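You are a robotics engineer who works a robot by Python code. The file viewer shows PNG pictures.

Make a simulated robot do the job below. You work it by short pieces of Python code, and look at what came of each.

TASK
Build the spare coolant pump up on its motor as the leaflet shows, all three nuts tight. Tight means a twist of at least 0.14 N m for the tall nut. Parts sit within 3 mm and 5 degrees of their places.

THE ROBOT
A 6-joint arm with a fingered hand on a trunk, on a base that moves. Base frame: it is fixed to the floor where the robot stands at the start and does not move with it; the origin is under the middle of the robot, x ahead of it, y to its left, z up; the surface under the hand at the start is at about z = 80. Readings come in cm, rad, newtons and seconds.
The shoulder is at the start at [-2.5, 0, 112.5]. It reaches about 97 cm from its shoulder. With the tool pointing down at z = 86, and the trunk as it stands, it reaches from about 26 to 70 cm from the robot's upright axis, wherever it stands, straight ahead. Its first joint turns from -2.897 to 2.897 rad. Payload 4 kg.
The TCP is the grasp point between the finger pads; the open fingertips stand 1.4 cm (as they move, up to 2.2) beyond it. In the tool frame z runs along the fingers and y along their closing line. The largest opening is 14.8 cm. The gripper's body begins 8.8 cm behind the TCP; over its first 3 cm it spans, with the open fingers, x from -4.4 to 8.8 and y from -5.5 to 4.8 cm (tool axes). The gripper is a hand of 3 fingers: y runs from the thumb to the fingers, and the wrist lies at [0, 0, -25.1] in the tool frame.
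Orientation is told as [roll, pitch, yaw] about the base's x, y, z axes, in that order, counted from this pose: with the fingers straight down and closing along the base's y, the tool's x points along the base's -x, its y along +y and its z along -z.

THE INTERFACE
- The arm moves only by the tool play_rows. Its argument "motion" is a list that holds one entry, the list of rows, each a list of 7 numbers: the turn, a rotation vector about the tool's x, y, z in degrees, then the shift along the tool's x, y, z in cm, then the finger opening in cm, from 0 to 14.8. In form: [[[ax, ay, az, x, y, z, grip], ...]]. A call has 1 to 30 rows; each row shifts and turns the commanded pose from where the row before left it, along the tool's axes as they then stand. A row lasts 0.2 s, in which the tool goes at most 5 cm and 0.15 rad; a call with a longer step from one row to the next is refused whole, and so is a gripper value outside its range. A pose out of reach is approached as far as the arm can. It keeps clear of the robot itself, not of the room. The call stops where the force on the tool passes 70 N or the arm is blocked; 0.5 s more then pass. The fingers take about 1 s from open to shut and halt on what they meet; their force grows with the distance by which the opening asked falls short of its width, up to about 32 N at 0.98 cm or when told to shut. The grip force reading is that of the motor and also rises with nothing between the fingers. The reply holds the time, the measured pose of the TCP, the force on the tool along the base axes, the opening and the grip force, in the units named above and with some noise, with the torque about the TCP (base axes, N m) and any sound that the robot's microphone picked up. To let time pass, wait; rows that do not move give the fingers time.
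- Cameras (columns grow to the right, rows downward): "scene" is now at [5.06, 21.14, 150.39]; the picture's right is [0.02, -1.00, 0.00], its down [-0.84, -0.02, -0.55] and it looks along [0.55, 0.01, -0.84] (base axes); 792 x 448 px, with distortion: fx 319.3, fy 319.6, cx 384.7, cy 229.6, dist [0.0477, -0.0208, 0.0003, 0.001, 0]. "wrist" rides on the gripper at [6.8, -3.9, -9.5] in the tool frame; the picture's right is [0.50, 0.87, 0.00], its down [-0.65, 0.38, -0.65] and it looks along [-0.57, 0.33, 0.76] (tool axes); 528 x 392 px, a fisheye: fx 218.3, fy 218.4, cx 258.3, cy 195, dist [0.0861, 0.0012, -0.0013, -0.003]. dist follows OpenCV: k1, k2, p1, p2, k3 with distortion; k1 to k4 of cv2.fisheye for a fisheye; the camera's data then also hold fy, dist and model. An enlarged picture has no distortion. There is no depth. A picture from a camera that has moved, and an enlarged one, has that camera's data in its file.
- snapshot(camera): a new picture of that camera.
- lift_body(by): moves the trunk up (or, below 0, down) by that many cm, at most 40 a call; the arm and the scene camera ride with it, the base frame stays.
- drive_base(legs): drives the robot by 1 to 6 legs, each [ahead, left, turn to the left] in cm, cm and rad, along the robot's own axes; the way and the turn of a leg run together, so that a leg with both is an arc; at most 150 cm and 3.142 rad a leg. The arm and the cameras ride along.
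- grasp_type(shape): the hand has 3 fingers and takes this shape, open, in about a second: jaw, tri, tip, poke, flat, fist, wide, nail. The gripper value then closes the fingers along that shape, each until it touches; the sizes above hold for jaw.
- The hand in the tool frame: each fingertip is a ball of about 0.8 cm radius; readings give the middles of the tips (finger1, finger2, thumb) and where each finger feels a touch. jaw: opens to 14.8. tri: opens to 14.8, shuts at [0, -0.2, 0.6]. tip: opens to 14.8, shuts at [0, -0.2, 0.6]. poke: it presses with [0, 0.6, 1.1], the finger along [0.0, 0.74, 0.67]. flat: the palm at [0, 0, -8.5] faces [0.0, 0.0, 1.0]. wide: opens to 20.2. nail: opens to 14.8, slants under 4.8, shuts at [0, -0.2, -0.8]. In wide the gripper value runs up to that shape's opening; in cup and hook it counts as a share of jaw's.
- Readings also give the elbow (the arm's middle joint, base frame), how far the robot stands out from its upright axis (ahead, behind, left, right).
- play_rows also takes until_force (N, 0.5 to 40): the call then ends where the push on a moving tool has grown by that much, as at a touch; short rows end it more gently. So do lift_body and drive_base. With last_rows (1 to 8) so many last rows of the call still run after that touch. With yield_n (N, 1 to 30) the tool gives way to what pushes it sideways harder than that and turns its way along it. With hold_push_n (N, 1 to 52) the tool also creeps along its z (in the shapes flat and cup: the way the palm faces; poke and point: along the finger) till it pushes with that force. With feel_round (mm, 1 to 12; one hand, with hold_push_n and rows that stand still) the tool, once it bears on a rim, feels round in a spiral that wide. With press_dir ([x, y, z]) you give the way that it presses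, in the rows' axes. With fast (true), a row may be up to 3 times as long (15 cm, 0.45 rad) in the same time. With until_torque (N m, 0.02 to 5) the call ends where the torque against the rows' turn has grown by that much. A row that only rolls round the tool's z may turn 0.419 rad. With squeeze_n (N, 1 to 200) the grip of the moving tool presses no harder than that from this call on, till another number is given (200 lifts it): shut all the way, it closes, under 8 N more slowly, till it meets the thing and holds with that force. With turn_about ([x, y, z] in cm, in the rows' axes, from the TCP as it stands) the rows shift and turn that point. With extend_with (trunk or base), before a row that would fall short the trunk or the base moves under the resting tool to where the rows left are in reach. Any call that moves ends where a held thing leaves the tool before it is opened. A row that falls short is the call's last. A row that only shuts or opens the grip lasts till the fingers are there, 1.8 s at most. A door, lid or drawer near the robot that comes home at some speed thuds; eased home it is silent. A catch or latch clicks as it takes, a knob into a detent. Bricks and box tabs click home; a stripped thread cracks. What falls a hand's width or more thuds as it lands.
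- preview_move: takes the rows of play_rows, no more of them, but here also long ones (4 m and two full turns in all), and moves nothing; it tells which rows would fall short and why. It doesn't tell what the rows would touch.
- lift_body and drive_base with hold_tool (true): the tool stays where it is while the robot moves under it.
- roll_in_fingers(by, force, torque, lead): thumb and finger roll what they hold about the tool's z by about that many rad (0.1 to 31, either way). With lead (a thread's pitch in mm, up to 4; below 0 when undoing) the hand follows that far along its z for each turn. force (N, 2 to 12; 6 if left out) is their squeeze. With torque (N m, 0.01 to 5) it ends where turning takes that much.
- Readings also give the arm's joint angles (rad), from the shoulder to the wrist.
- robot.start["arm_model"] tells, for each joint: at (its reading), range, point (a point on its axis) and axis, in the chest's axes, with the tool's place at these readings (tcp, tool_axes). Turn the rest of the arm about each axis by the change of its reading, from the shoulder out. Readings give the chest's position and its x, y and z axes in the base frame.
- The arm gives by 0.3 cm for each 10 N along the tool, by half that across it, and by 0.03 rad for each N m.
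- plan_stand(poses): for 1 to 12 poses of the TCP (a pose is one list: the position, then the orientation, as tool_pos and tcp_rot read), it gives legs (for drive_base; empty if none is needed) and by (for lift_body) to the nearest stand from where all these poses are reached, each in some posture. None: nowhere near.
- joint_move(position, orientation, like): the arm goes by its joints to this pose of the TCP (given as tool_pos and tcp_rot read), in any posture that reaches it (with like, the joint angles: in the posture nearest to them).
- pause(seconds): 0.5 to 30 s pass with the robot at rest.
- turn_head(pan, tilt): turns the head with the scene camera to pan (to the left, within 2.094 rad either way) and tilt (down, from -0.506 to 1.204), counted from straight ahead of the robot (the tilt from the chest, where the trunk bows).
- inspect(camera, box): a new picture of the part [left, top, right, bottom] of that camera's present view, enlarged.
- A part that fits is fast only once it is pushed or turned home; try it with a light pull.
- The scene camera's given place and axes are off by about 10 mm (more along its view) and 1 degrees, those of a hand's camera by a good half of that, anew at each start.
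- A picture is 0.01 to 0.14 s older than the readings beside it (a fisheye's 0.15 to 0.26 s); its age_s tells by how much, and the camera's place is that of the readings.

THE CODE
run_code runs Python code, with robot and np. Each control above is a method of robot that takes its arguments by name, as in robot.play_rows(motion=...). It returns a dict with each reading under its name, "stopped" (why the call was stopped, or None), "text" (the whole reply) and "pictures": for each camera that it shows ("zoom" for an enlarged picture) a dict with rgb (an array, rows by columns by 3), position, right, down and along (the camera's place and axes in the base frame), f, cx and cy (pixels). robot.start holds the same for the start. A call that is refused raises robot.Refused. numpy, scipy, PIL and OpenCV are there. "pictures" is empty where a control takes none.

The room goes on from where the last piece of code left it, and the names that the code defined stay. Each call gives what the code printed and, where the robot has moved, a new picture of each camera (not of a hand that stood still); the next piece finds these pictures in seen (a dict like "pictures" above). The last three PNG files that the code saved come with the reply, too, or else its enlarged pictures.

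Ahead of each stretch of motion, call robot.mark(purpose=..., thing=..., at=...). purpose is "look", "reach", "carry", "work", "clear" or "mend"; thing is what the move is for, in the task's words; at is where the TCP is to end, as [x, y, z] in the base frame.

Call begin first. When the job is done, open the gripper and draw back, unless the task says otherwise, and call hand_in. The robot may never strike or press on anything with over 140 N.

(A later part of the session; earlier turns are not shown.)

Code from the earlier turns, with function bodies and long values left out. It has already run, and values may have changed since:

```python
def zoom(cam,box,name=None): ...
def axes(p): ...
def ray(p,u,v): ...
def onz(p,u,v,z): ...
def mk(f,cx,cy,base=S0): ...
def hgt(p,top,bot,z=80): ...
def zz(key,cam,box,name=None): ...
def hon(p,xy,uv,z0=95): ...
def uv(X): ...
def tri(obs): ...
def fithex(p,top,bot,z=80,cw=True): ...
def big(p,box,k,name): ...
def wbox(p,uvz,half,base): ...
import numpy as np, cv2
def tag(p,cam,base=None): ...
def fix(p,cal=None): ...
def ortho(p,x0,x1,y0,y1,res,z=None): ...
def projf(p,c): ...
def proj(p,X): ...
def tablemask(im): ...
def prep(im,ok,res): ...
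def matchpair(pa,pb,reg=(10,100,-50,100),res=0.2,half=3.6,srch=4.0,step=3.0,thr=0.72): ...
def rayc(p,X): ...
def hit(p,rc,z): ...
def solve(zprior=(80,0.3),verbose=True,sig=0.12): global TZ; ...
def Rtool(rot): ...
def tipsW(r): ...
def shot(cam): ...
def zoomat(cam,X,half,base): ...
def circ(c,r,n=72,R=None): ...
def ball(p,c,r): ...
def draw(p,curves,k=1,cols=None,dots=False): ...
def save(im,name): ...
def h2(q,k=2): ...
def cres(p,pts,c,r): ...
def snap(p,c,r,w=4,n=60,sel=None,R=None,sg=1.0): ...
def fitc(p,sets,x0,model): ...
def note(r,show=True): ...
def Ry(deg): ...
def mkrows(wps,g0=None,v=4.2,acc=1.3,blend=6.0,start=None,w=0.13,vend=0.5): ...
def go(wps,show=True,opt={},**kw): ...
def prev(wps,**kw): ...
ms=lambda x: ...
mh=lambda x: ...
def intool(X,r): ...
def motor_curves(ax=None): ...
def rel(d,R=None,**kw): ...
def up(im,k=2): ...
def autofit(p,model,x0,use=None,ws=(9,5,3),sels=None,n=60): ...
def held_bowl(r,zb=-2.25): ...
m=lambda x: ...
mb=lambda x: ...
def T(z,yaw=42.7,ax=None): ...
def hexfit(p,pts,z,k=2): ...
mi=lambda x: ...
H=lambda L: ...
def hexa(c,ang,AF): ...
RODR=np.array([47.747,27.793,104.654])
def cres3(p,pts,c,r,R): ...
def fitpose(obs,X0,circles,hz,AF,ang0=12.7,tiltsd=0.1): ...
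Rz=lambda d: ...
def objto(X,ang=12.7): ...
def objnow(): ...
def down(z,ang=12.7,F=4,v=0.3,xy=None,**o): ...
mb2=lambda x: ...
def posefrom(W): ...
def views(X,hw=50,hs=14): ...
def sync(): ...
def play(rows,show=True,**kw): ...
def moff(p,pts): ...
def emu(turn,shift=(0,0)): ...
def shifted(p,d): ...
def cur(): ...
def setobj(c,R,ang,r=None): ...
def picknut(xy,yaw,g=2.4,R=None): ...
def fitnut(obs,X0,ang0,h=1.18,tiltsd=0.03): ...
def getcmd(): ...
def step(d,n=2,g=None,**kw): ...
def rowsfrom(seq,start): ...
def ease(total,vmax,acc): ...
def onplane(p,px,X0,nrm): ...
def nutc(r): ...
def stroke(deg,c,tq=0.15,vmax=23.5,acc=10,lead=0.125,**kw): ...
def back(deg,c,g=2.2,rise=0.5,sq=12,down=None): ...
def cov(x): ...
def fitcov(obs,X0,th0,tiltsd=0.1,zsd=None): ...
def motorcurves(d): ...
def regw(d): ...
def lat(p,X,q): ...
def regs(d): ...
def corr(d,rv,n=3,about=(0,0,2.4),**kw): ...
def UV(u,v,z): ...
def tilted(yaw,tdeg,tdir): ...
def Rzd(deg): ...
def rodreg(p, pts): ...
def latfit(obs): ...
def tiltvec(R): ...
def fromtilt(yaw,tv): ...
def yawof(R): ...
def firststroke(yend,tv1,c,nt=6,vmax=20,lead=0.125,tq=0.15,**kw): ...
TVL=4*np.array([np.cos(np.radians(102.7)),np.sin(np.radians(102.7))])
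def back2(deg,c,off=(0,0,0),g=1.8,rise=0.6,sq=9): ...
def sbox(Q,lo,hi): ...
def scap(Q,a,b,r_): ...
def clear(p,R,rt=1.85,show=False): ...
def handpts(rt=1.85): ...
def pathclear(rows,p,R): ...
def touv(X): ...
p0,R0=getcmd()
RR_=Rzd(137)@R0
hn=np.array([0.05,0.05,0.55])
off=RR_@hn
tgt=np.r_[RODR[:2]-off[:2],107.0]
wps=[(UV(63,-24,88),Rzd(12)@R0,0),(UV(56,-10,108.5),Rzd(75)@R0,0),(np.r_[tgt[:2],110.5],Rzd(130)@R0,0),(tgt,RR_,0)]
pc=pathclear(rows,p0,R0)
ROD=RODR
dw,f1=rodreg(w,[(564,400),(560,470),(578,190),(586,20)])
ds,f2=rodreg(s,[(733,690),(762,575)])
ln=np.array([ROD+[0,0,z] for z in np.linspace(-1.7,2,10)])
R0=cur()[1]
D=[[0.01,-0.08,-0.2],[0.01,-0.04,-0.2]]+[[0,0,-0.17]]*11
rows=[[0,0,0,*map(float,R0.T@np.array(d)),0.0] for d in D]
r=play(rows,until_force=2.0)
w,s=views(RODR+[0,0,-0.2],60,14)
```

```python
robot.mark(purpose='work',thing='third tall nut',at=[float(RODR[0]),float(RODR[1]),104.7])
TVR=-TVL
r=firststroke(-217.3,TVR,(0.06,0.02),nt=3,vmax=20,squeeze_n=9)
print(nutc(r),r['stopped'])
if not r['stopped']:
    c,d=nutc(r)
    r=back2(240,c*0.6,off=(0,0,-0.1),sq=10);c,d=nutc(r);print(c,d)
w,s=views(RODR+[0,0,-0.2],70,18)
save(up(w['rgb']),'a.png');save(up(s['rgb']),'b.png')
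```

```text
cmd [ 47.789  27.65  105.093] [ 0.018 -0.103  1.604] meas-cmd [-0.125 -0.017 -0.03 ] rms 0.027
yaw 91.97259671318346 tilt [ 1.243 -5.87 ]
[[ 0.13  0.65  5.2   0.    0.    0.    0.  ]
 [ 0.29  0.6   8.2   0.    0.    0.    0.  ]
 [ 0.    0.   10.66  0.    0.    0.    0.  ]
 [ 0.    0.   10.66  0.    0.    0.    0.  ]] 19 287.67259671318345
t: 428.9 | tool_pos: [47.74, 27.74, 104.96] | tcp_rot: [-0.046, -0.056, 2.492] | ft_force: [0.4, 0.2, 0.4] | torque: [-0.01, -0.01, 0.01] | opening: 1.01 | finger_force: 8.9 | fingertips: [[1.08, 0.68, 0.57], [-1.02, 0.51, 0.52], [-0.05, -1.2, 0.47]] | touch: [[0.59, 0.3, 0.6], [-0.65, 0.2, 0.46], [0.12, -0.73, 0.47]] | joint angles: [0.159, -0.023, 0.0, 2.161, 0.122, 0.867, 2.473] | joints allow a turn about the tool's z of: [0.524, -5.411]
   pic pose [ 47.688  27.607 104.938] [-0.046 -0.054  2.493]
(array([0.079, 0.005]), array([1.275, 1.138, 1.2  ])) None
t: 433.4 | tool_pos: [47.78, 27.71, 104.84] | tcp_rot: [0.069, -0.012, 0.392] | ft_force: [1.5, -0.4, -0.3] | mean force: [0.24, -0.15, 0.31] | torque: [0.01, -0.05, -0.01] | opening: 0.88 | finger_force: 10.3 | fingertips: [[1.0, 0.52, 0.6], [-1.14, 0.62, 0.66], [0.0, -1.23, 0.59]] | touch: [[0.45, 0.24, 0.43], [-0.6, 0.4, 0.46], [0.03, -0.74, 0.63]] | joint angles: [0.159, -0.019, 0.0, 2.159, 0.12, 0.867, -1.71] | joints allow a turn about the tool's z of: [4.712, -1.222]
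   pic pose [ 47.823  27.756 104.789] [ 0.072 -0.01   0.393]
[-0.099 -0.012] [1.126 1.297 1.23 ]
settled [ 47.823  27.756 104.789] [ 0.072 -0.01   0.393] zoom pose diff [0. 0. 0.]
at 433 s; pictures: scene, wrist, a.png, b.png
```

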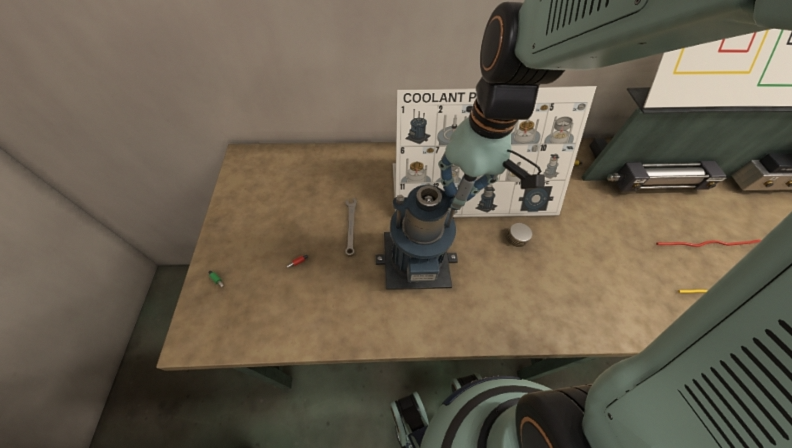

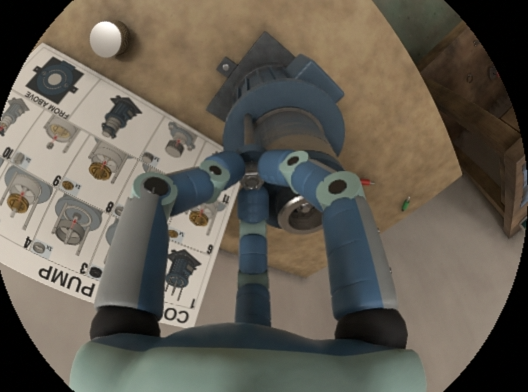

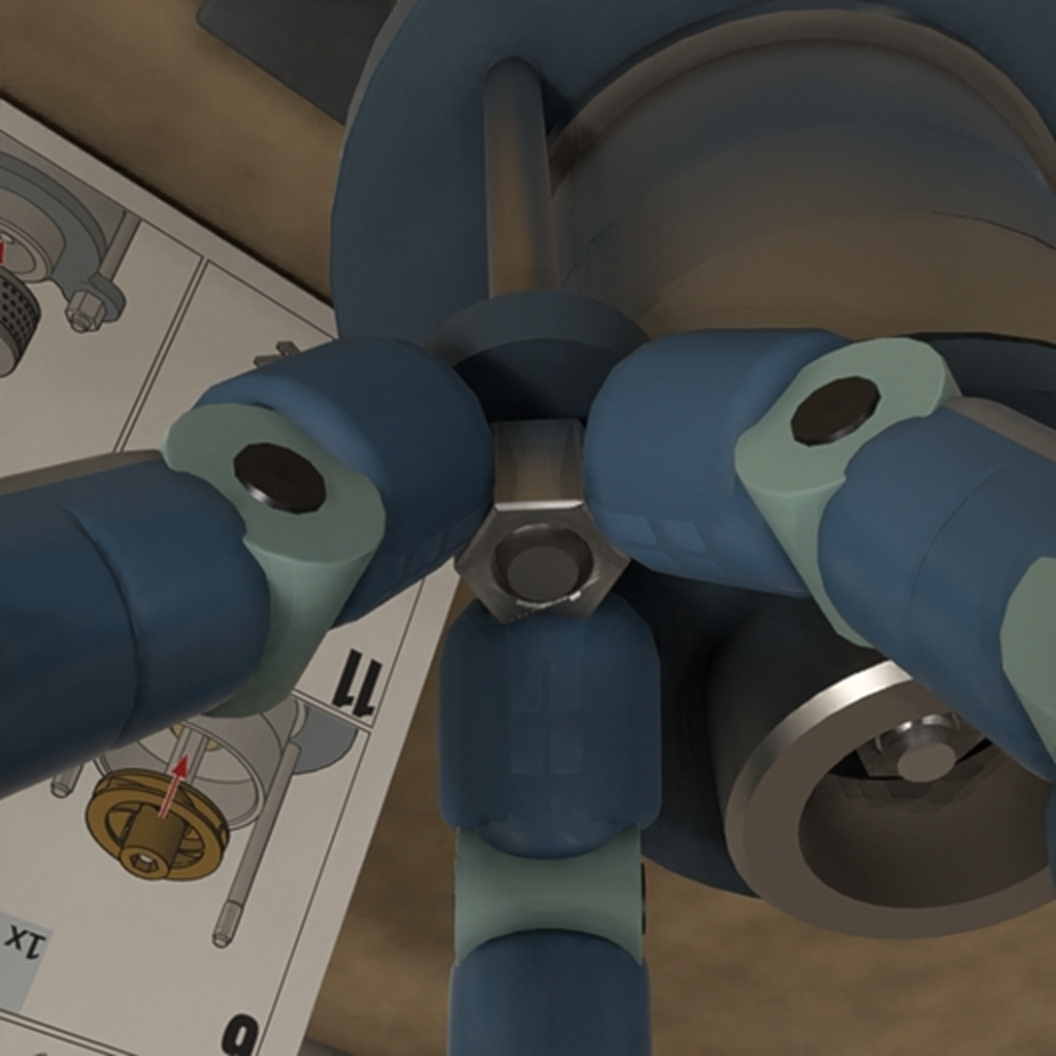

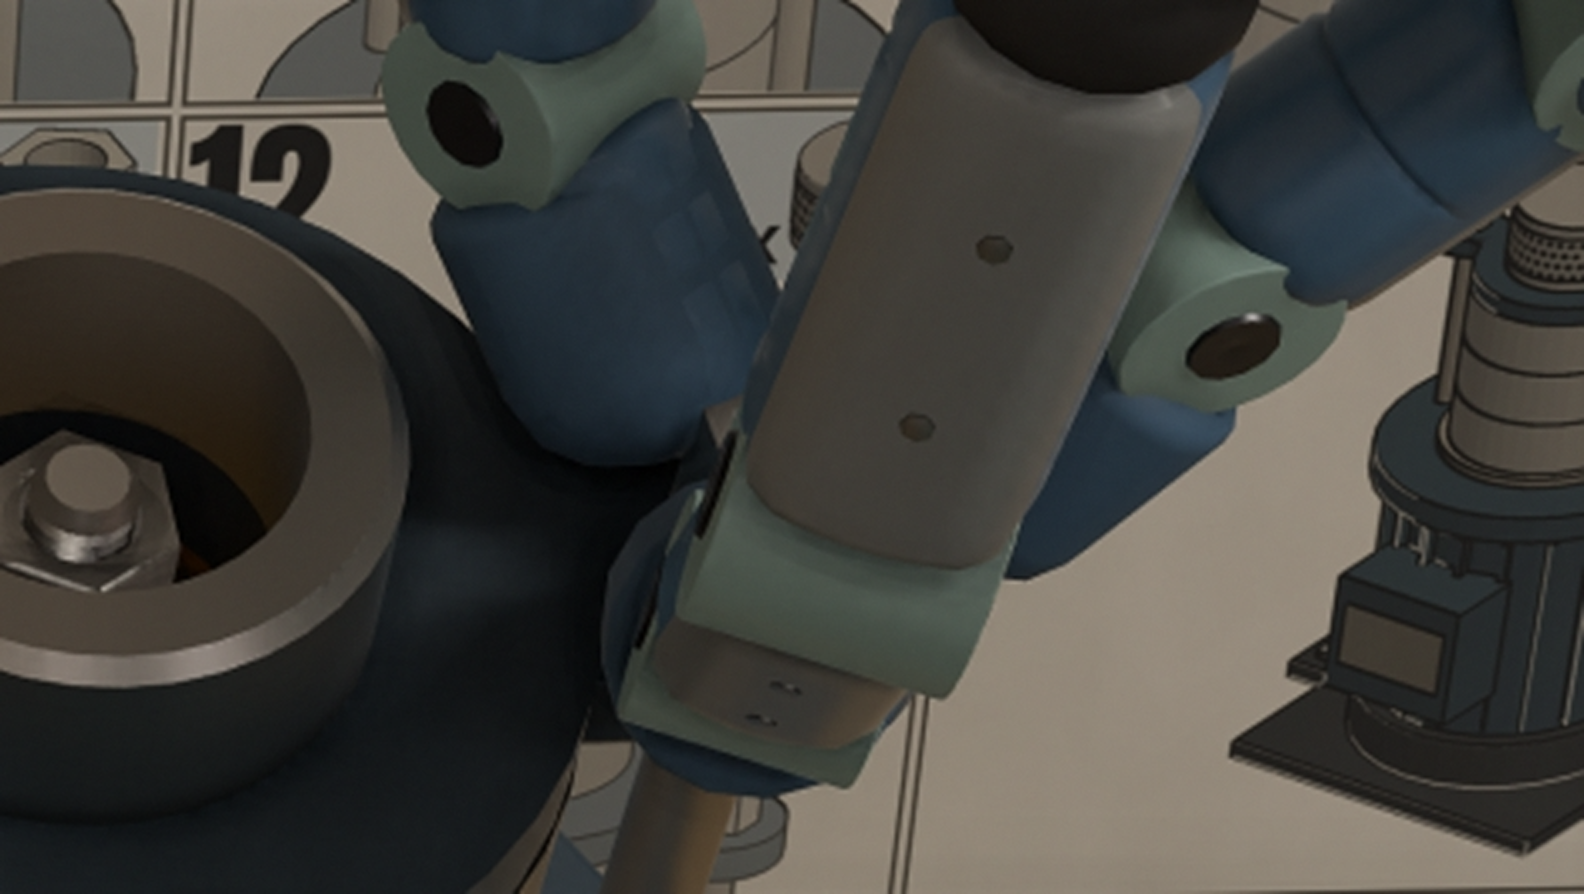

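```python
tot=309
for k,(vm,dz) in enumerate([(22,0.08),(22,0.06),(20,0.04)]):
    r=stroke(240,c*0.5,tq=0.13,vmax=vm,acc=11,lead=0.11);tot+=240
    print(r['stopped'],nutc(r))
    if r['stopped']: break
    c,d=nutc(r)
    r=back2(240,c*0.5,off=(0,0,dz),sq=10);c,d=nutc(r);print(c,d)
    if not(np.linalg.norm(c)<0.3 and d.mean()>1.05 and not r['stopped']): break
w,s=views(RODR+[0,0,-0.4],80,18);print(tot)
save(up(w['rgb']),'a.png');save(up(s['rgb']),'b.png')
```

```text
t: 436.4 | tool_pos: [47.88, 27.63, 104.79] | tcp_rot: [-0.043, -0.054, 2.487] | ft_force: [-1.5, 0.4, -0.4] | torque: [-0.06, -0.01, 0.04] | opening: 1.03 | finger_force: 9.7 | fingertips: [[1.0, 0.47, 0.51], [-1.07, 0.58, 0.51], [0.0, -1.23, 0.59]] | touch: [[0.56, 0.27, 0.58], [-0.63, 0.29, 0.56], [-0.03, -0.64, 0.66]] | joint angles: [0.161, -0.017, 0.0, 2.161, 0.12, 0.862, 2.478] | joints allow a turn about the tool's z of: [0.524, -5.411]
   pic pose [ 47.699  27.64  104.764] [-0.044 -0.054  2.487]
None (array([-0.067, -0.047]), array([1.101, 1.217, 1.23 ]))
t: 441.0 | tool_pos: [47.91, 27.64, 104.74] | tcp_rot: [0.067, -0.012, 0.394] | ft_force: [1.7, 0.6, -0.6] | mean force: [-0.05, 0.14, 0.1] | torque: [-0.01, 0.01, 0.02] | opening: 0.87 | finger_force: 7.2 | fingertips: [[1.24, 0.72, 0.66], [-0.92, 0.63, 0.54], [0.0, -1.23, 0.59]] | touch: [[0.71, 0.4, 0.45], [-0.46, 0.24, 0.54], [-0.02, -0.63, 0.64]] | joint angles: [0.157, -0.016, 0.0, 2.159, 0.117, 0.864, -1.71] | joints allow a turn about the tool's z of: [4.712, -1.222]
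   pic pose [ 47.9    27.664 104.733] [ 0.067 -0.012  0.395]
[0.186 0.029] [1.434 1.112 1.23 ]
t: 444.0 | tool_pos: [47.77, 27.83, 104.71] | tcp_rot: [-0.04, -0.056, 2.489] | ft_force: [0.3, 2.7, 0.7] | torque: [0.02, -0.03, 0.01] | opening: 0.96 | finger_force: 9.7 | fingertips: [[1.06, 0.6, 0.54], [-1.01, 0.47, 0.62], [0.0, -1.23, 0.59]] | touch: [[0.55, 0.28, 0.46], [-0.52, 0.26, 0.52], [0.01, -0.7, 0.63]] | joint angles: [0.155, -0.016, 0.0, 2.162, 0.117, 0.864, 2.48] | joints allow a turn about the tool's z of: [0.524, -5.411]
   pic pose [ 47.642  27.534 104.712] [-0.042 -0.054  2.49 ]
None (array([ 0.063, -0.044]), array([1.218, 1.11 , 1.23 ]))
t: 448.5 | tool_pos: [47.69, 27.75, 104.74] | tcp_rot: [0.068, -0.013, 0.394] | ft_force: [1.6, 0.9, -0.1] | mean force: [0.29, -0.12, 0.38] | torque: [-0.01, 0.01, 0.03] | opening: 0.8 | finger_force: 7.1 | fingertips: [[1.04, 0.54, 0.65], [-1.23, 0.61, 0.68], [-0.1, -1.41, 0.61]] | touch: [[0.45, 0.14, 0.7], [-0.65, 0.33, 0.52], [-0.04, -0.73, 0.69]] | joint angles: [0.155, -0.021, 0.0, 2.164, 0.119, 0.86, -1.707] | joints allow a turn about the tool's z of: [4.712, -1.222]
   pic pose [ 47.636  27.697 104.776] [ 0.068 -0.01   0.393]
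[-0.115 -0.093] [1.171 1.37  1.41 ]
t: 451.9 | tool_pos: [47.86, 27.69, 104.71] | tcp_rot: [-0.045, -0.054, 2.488] | ft_force: [-0.4, -0.2, 0.2] | torque: [-0.04, 0.0, -0.01] | opening: 0.84 | finger_force: 6.9 | fingertips: [[1.01, 0.59, 0.52], [-1.11, 0.69, 0.62], [0.03, -1.33, 0.59]] | touch: [[0.54, 0.27, 0.56], [-0.58, 0.3, 0.57], [0.07, -0.73, 0.57]] | joint angles: [0.161, -0.016, 0.0, 2.162, 0.119, 0.859, 2.477] | joints allow a turn about the tool's z of: [0.524, -5.411]
   pic pose [ 47.804  27.472 104.663] [-0.045 -0.053  2.485]
None (array([-0.079, -0.061]), array([1.17 , 1.306, 1.33 ]))
t: 457.0 | tool_pos: [47.81, 27.68, 104.7] | tcp_rot: [0.068, -0.01, 0.396] | ft_force: [0.5, -0.2, 0.5] | mean force: [0.21, -0.29, -0.13] | torque: [-0.03, -0.01, -0.02] | opening: 0.97 | finger_force: 6.9 | fingertips: [[1.01, 0.59, 0.52], [-1.11, 0.69, 0.62], [0.0, -1.17, 0.61]] | touch: [[0.52, 0.3, 0.44], [-0.58, 0.37, 0.51], [-0.01, -0.69, 0.77]] | joint angles: [0.159, -0.016, 0.0, 2.162, 0.119, 0.862, -1.714] | joints allow a turn about the tool's z of: [4.712, -1.222]
   pic pose [ 47.866  27.594 104.531] [ 0.068 -0.008  0.396]
[-0.079  0.045] [1.17  1.306 1.17 ]
settled [ 47.866  27.594 104.531] [ 0.068 -0.008  0.396] zoom pose diff [0. 0. 0.]
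1029
at 457 s; pictures: scene, wrist, a.png, b.png
```

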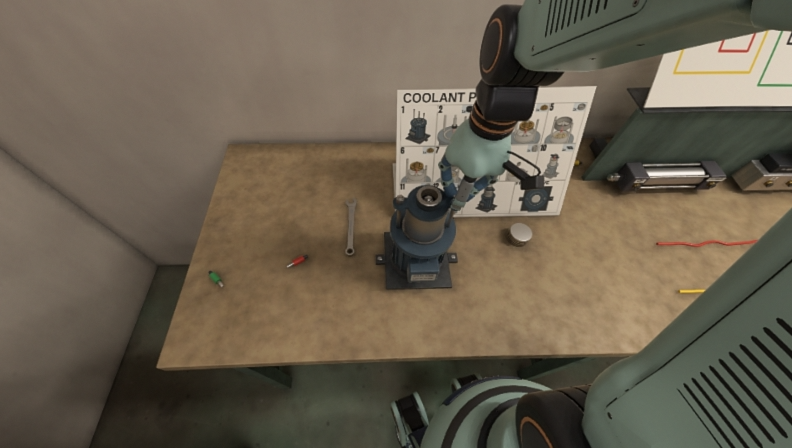

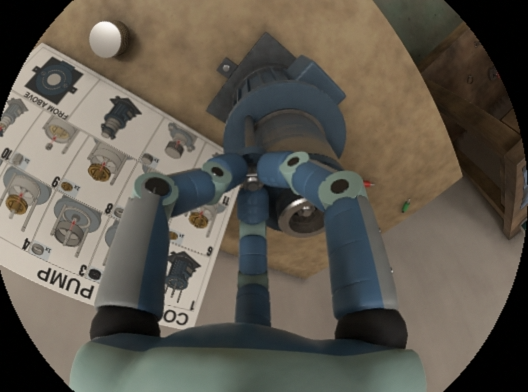

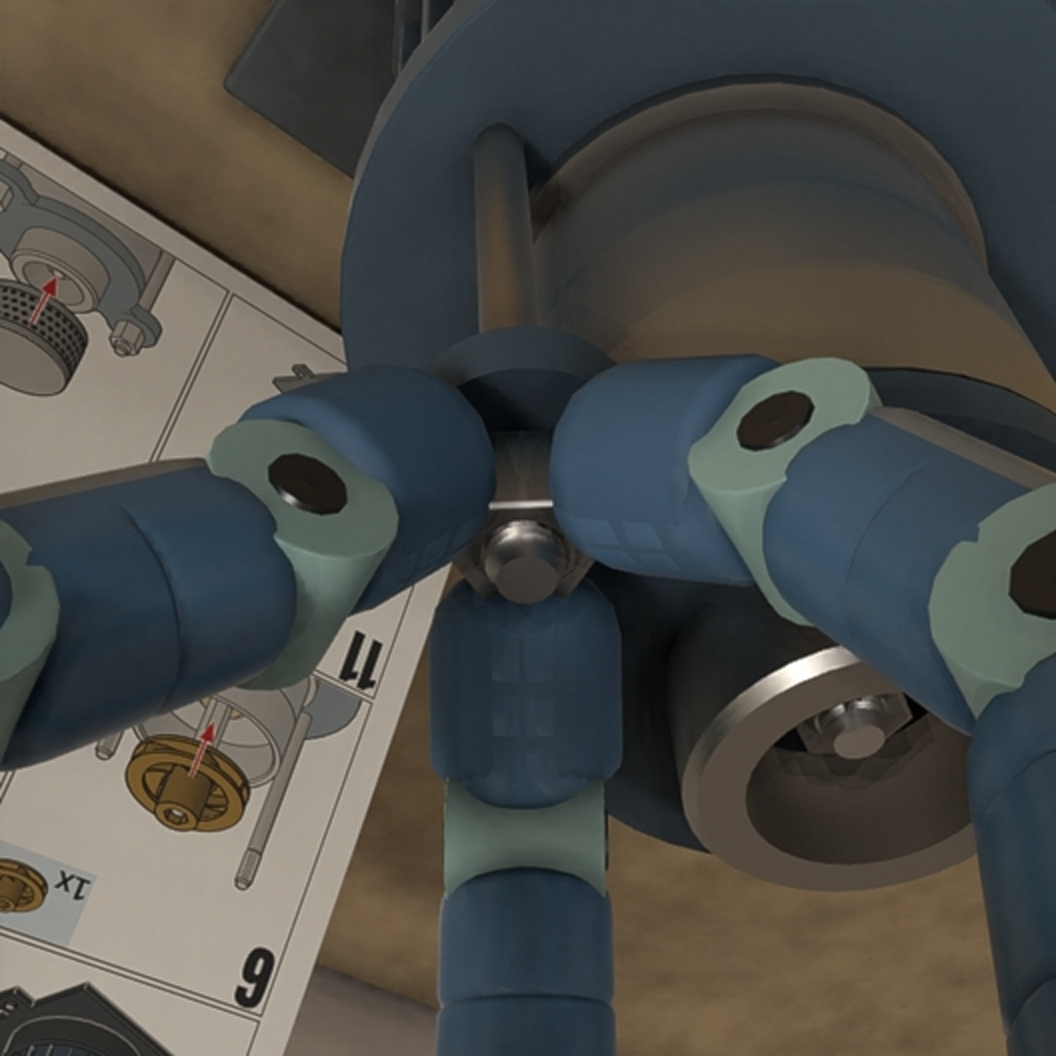

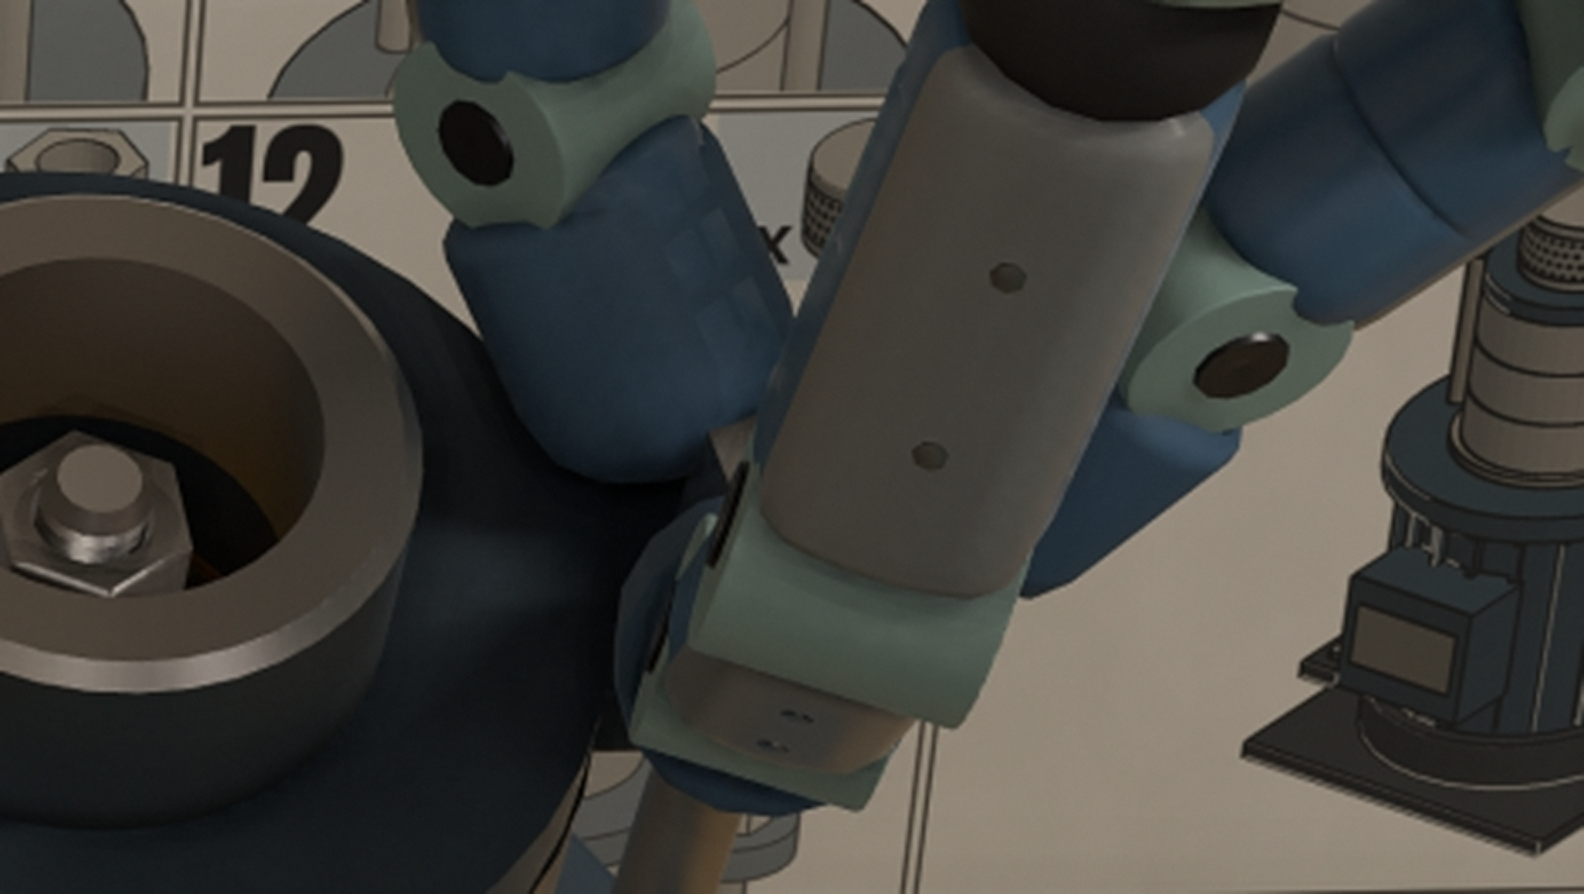

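```python
for k,(vm,dz) in enumerate([(16,0.02),(11,0.0)]):
    r=stroke(240,c*0.5,tq=0.12,vmax=vm,acc=9,lead=0.09);tot+=240
    print(r['stopped'],nutc(r))
    if r['stopped'] or k==1: break
    c,d=nutc(r)
    r=back2(240,c*0.5,off=(0,0,dz),sq=12);c,d=nutc(r);print(c,d)
    w,s=views(RODR+[0,0,-0.4],80,18);save(up(w['rgb']),'c.png')
    if not(np.linalg.norm(c)<0.3 and d.mean()>1.05 and not r['stopped']): break
w,s=views(RODR+[0,0,-0.4],80,26);print(tot)
save(up(w['rgb']),'a.png');save(up(s['rgb']),'b.png')
```

```text
t: 460.9 | tool_pos: [47.89, 27.75, 104.58] | tcp_rot: [-0.04, -0.056, 2.491] | ft_force: [0.0, -2.5, 1.3] | torque: [-0.04, 0.0, -0.02] | opening: 1.05 | finger_force: 6.8 | fingertips: [[1.01, 0.59, 0.52], [-1.11, 0.69, 0.62], [-0.01, -1.13, 0.53]] | touch: [[0.57, 0.32, 0.52], [-0.69, 0.35, 0.43], [-0.07, -0.6, 0.52]] | joint angles: [0.155, -0.012, 0.0, 2.159, 0.117, 0.862, 2.482] | joints allow a turn about the tool's z of: [0.524, -5.411]
   pic pose [ 47.825  27.688 104.528] [-0.042 -0.055  2.489]
None (array([-0.079,  0.072]), array([1.17 , 1.306, 1.13 ]))
t: 465.4 | tool_pos: [47.84, 27.62, 104.81] | tcp_rot: [0.071, -0.013, 0.395] | ft_force: [0.6, 0.7, -0.1] | mean force: [0.14, 0.1, 0.38] | torque: [-0.02, -0.02, 0.05] | opening: 0.96 | finger_force: 8.2 | fingertips: [[1.12, 0.52, 0.59], [-1.11, 0.69, 0.62], [0.0, -1.2, 0.54]] | touch: [[0.59, 0.25, 0.66], [-0.64, 0.39, 0.55], [0.01, -0.58, 0.62]] | joint angles: [0.161, -0.019, 0.0, 2.162, 0.122, 0.862, -1.717] | joints allow a turn about the tool's z of: [4.712, -1.222]
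   pic pose [ 47.866  27.634 104.736] [ 0.07  -0.013  0.396]
[-0.044  0.045] [1.23  1.306 1.2  ]
settled [ 47.866  27.634 104.736] [ 0.07  -0.013  0.396] zoom pose diff [0. 0. 0.]
t: 470.4 | tool_pos: [47.84, 27.79, 104.69] | tcp_rot: [-0.041, -0.054, 2.494] | ft_force: [-0.7, 0.2, 0.2] | torque: [-0.03, -0.04, 0.12] | opening: 1.07 | finger_force: 12.1 | fingertips: [[1.06, 0.5, 0.51], [-0.98, 0.67, 0.6], [0.05, -1.27, 0.49]] | touch: [[0.61, 0.26, 0.52], [-0.5, 0.29, 0.57], [0.13, -0.71, 0.46]] | joint angles: [0.155, -0.016, 0.0, 2.161, 0.117, 0.862, 2.477] | joints allow a turn about the tool's z of: [0.524, -5.411]
   pic pose [ 47.581  27.615 104.627] [-0.042 -0.053  2.493]
None (array([-0.009, -0.063]), array([1.168, 1.184, 1.27 ]))
settled [ 47.581  27.615 104.627] [-0.042 -0.053  2.493] zoom pose diff [0. 0. 0.]
1509
at 470 s; pictures: scene, wrist, c.png, a.png, b.png
```

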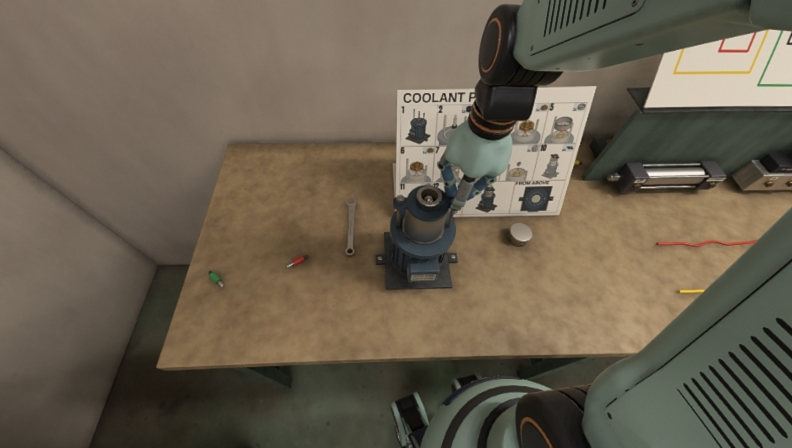

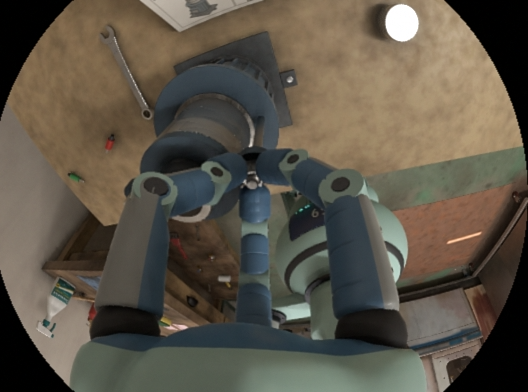

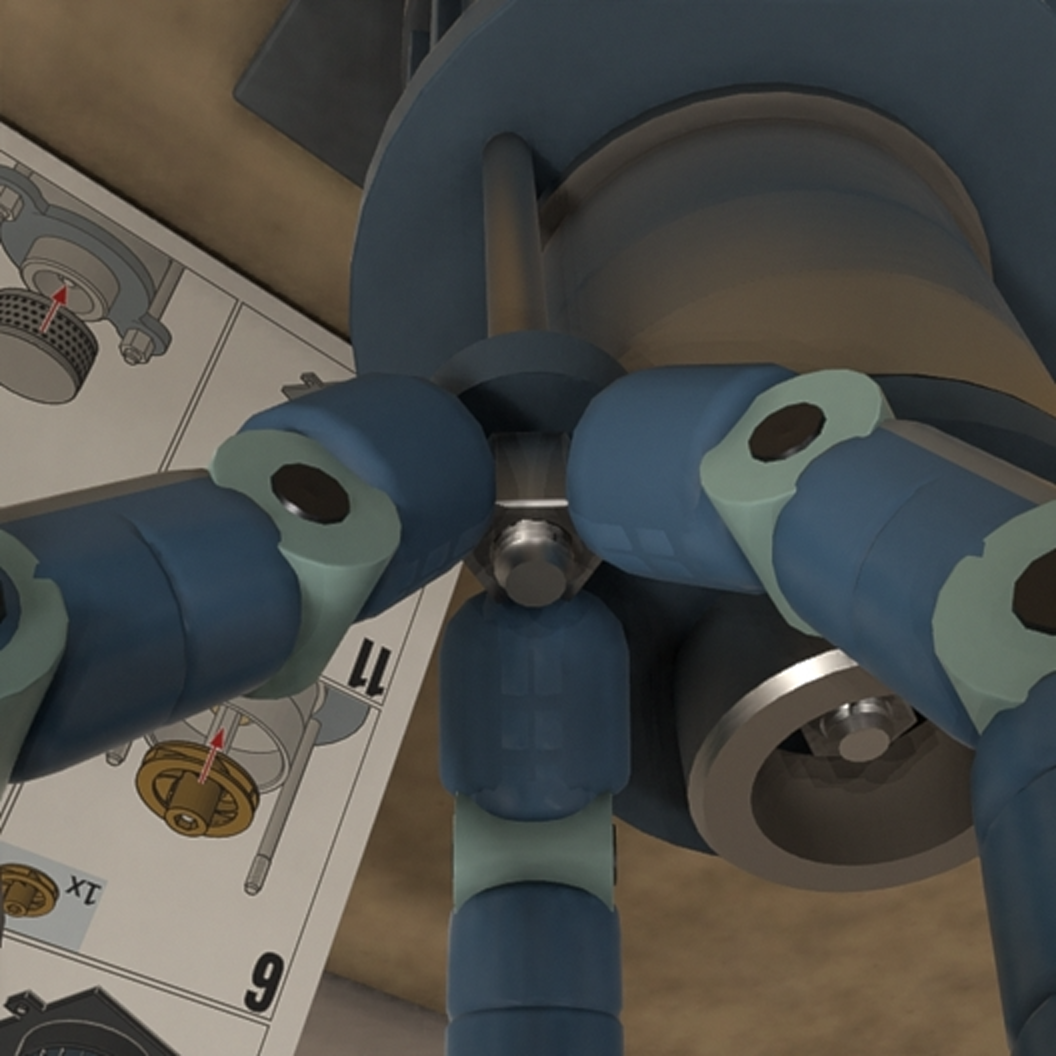

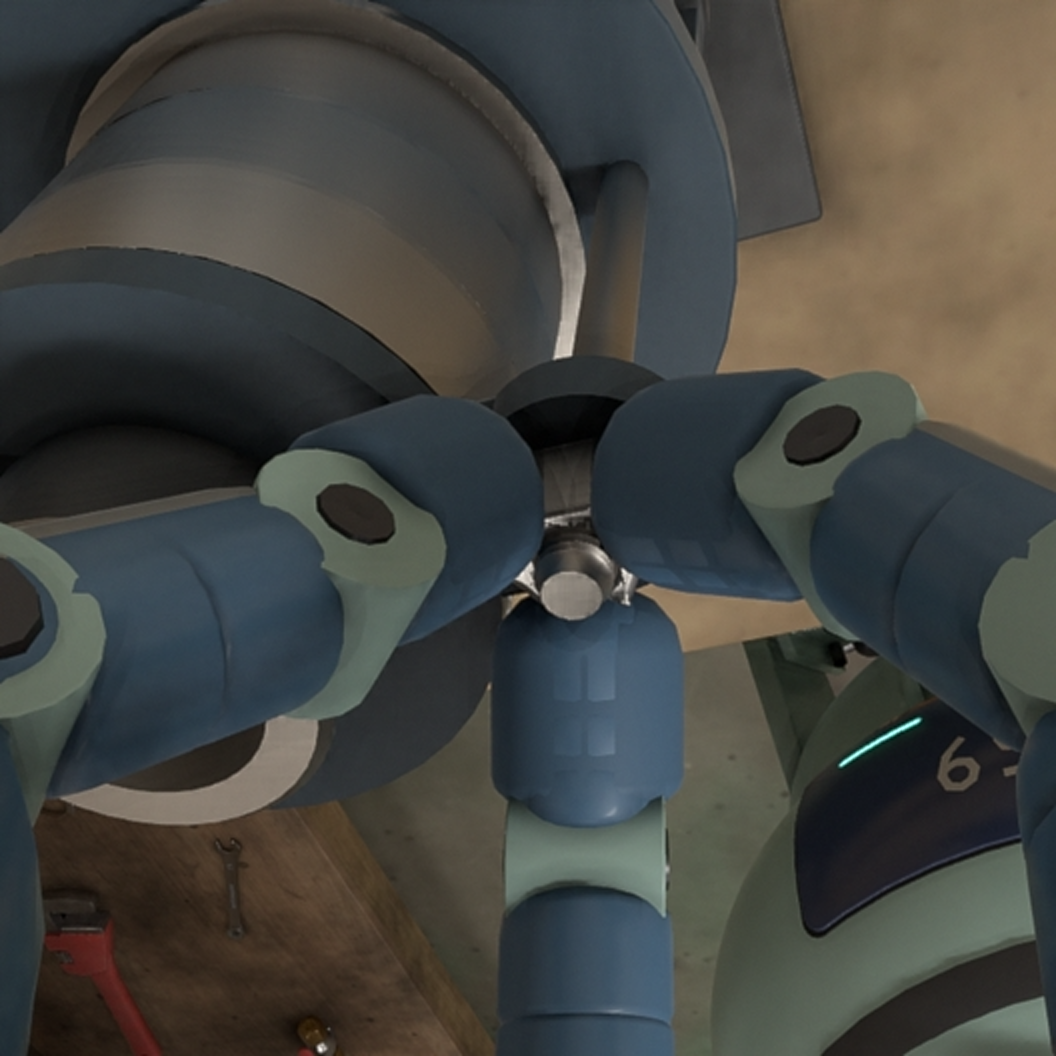

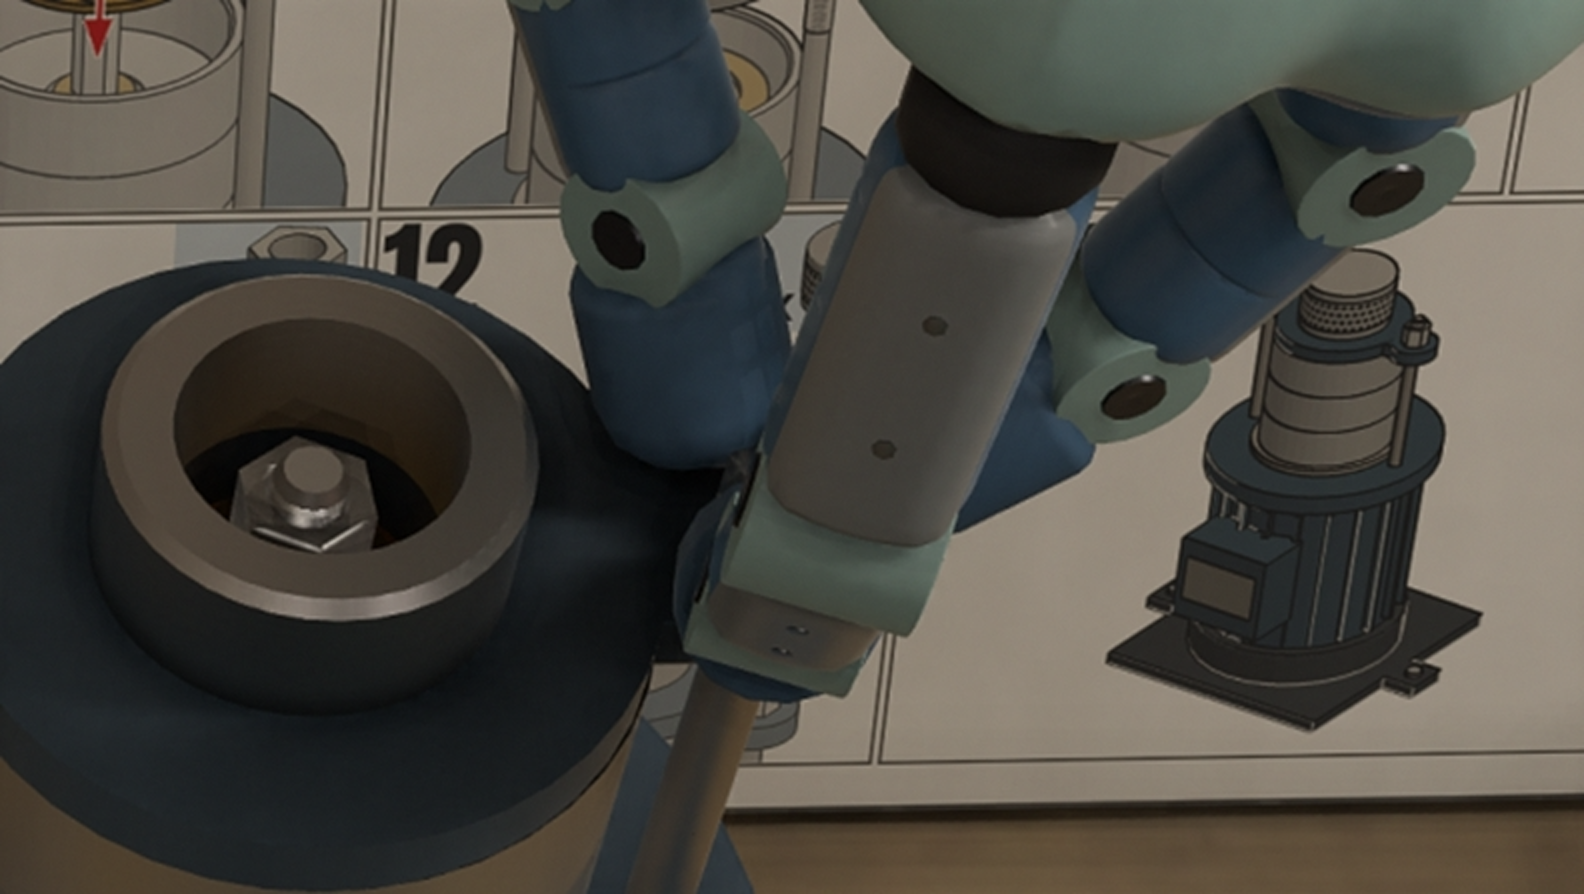

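```python
def regrip(ynew,tv1,z,dxy=(0,0),g=1.8,rise=0.5,sq=12):
    p0,R0=getcmd();y0=yawof(R0);tv0=tiltvec(R0);dy=(ynew-y0)%360
    piv=p0+R0@[0,0,0.58];R1=fromtilt(y0+dy,tv1);p1=piv-R1@[0,0,0.58]+np.r_[dxy,0];p1[2]=z
    pu=p0+[0,0,rise];seq=[(p0,R0,g),(pu,fromtilt(y0+8.3,tv0),g)]
    rows=rowsfrom(seq,(p0,R0));mid=dy-8.3-14
    rows+=[[0,0,-round(float(x),3),0,0,0,g] for x in np.diff(np.r_[0,ease(mid,23.7,22)])]
    Ra=fromtilt(y0+dy-14,tv0)
    rows+=rowsfrom([((pu+p1)/2+[0,0,0.1],fromtilt(y0+dy-6,(tv0+tv1)/2),g),(p1,R1,g),(p1,R1,g),(p1,R1,0.0)],(pu,Ra))
    return play(rows,squeeze_n=sq)
r=regrip(-89,TVR*0.25,104.47);print(nutc(r))
w,s=views(RODR+[0,0,-0.4],80,26)
save(up(w['rgb']),'a.png');save(up(s['rgb']),'b.png')
```

```text
cmd [ 47.819  27.708 104.726] [-0.045 -0.054  2.492] meas-cmd [-0.238 -0.093 -0.098] rms 0.026
t: 474.1 | tool_pos: [47.76, 27.65, 104.58] | tcp_rot: [-0.006, 0.017, -1.552] | ft_force: [-1.6, 0.5, 0.4] | mean force: [-0.58, -0.2, 3.6] | torque: [-0.01, 0.03, 0.0] | opening: 0.39 | finger_force: 6.6 | fingertips: [[1.18, 0.68, 0.6], [-1.15, 0.71, 0.64], [0.06, -0.78, 0.65]] | touch: [[0.6, 0.41, 0.61], -, [0.04, -0.65, 0.77]] | joint angles: [0.119, -0.012, 0.0, 2.159, 0.044, 0.864, 0.323] | joints allow a turn about the tool's z of: [2.618, -3.316]
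   pic pose [ 47.667  27.67  104.377] [-0.005  0.019 -1.553]
(array([0.006, 0.384]), array([1.362, 1.351, 0.78 ]))
settled [ 47.667  27.67  104.377] [-0.005  0.019 -1.553] zoom pose diff [0. 0. 0.]
at 474 s; pictures: scene, wrist, a.png, b.png
```

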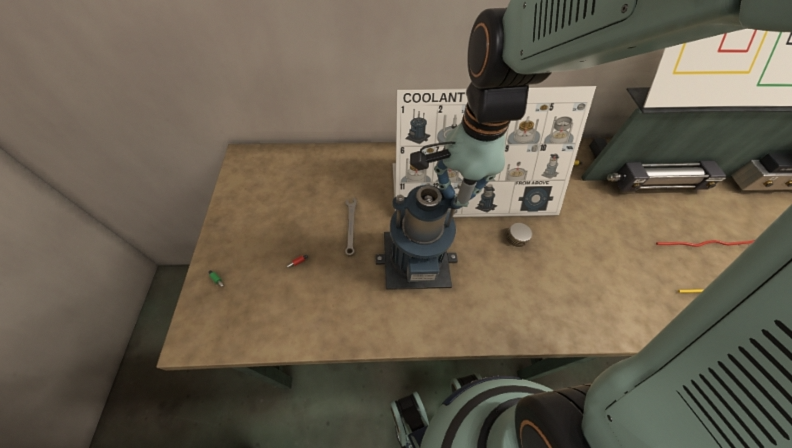

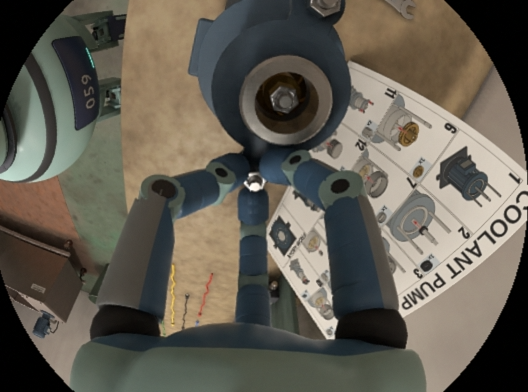

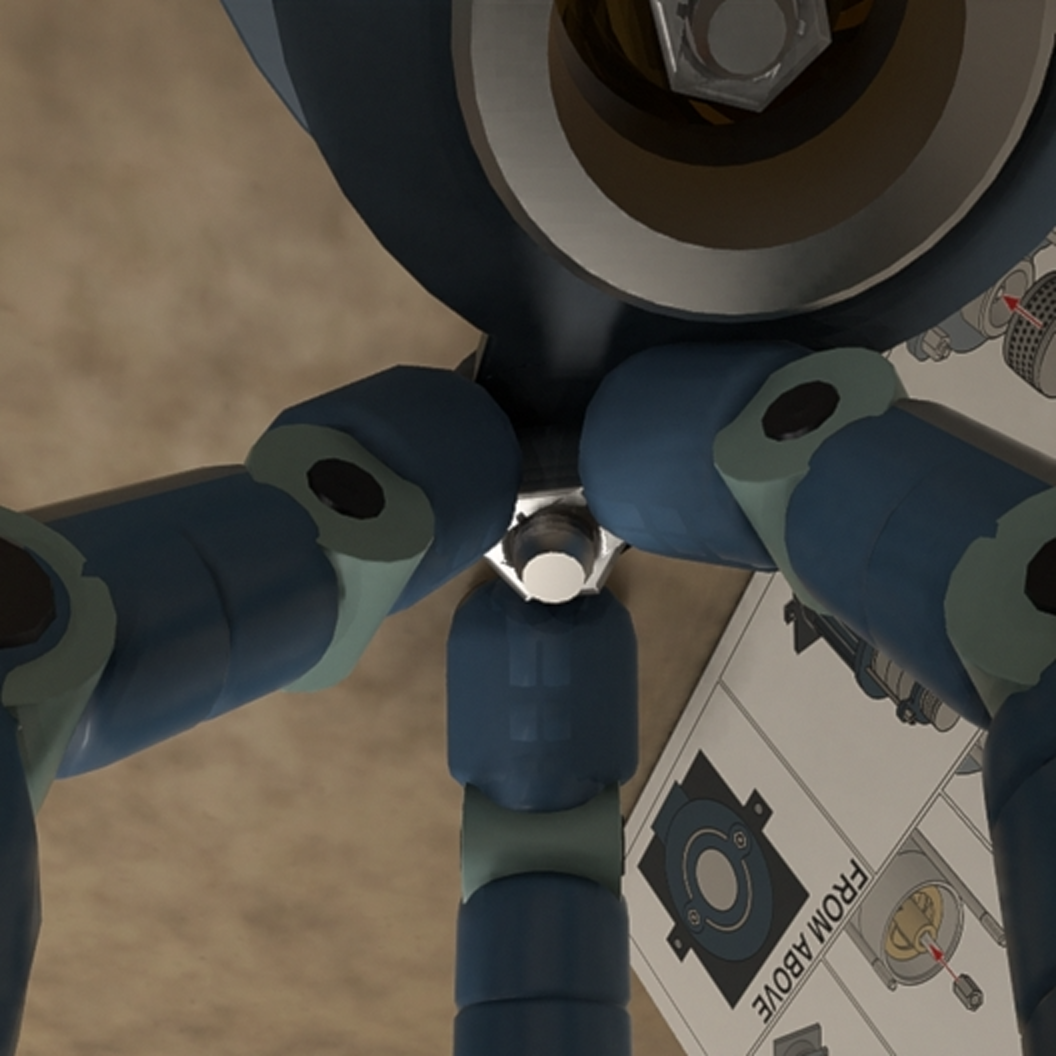

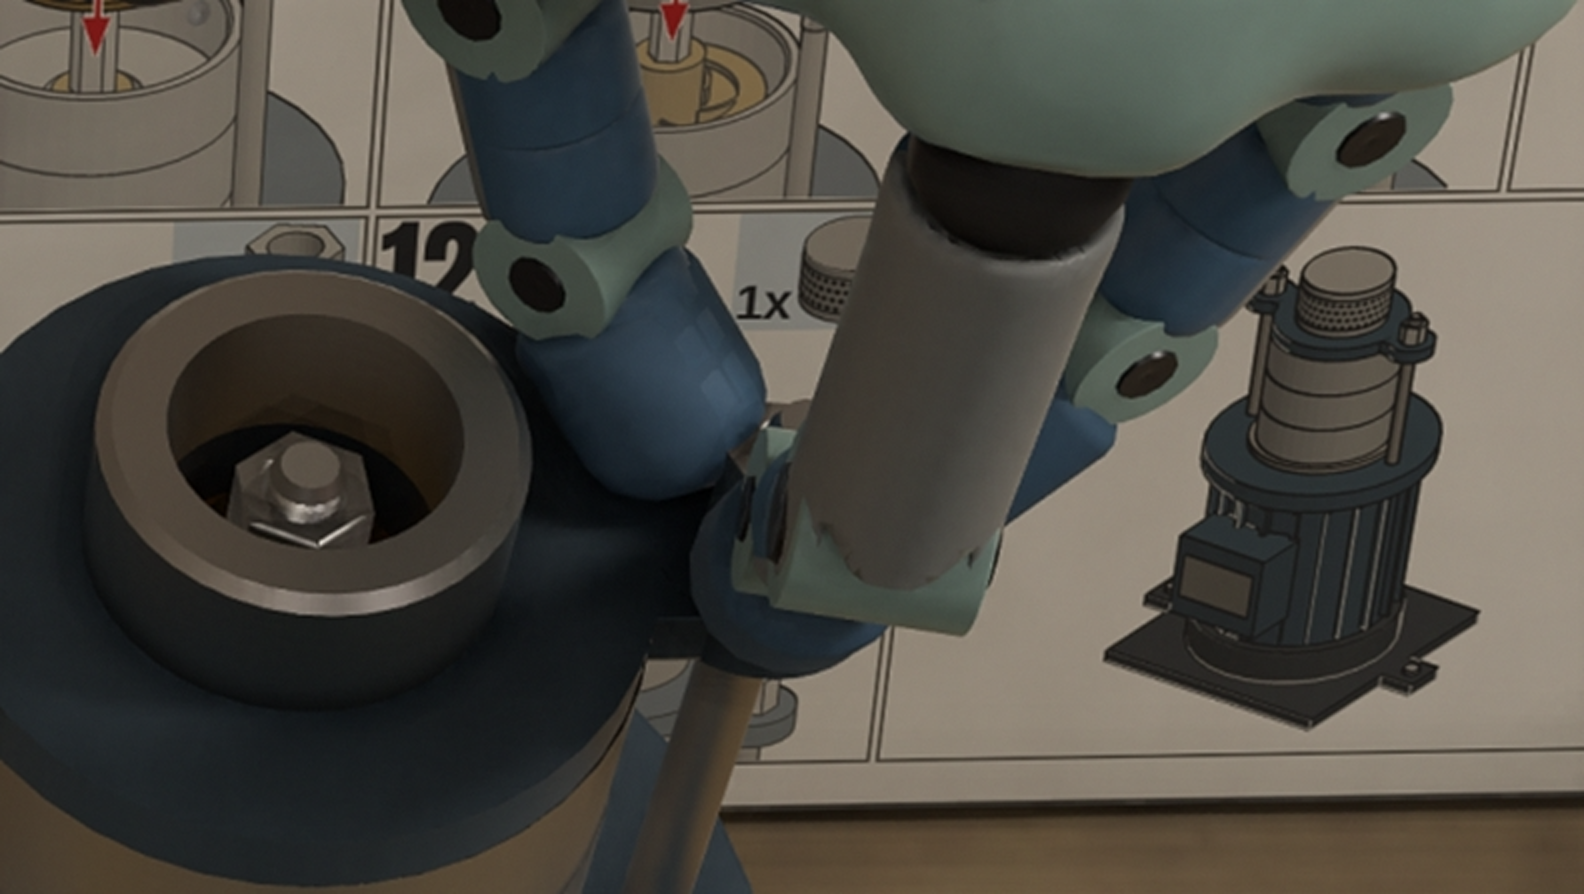

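```python
r=play([[0,0,0,0,0,0,0.0]]*2);print(nutc(r))
w,s=views(RODR+[0,0,-0.4],50,26)
save(up(w['rgb']),'a.png')
```

```text
t: 475.0 | tool_pos: [47.59, 27.81, 104.45] | tcp_rot: [-0.006, 0.017, -1.552] | ft_force: [-1.1, 0.2, -0.2] | mean force: [-2.17, 0.0, 2.75] | torque: [-0.02, 0.0, 0.05] | opening: 0.46 | finger_force: 12.2 | fingertips: [[0.78, 0.43, 0.51], [-0.78, 0.44, 0.41], [0.08, -0.73, 0.61]] | touch: [[0.55, 0.44, 0.63], [-0.61, 0.25, 0.76], [0.05, -0.64, 0.69]] | joint angles: [0.119, -0.01, 0.0, 2.159, 0.044, 0.86, 0.325] | joints allow a turn about the tool's z of: [2.618, -3.316]
   pic pose [ 47.733  27.649 104.444] [-0.008  0.017 -1.552]
(array([-0.003,  0.109]), array([0.89 , 0.895, 0.73 ]))
settled [ 47.733  27.649 104.444] [-0.008  0.017 -1.552] zoom pose diff [0. 0. 0.]
at 475 s; pictures: scene, wrist, a.png
```

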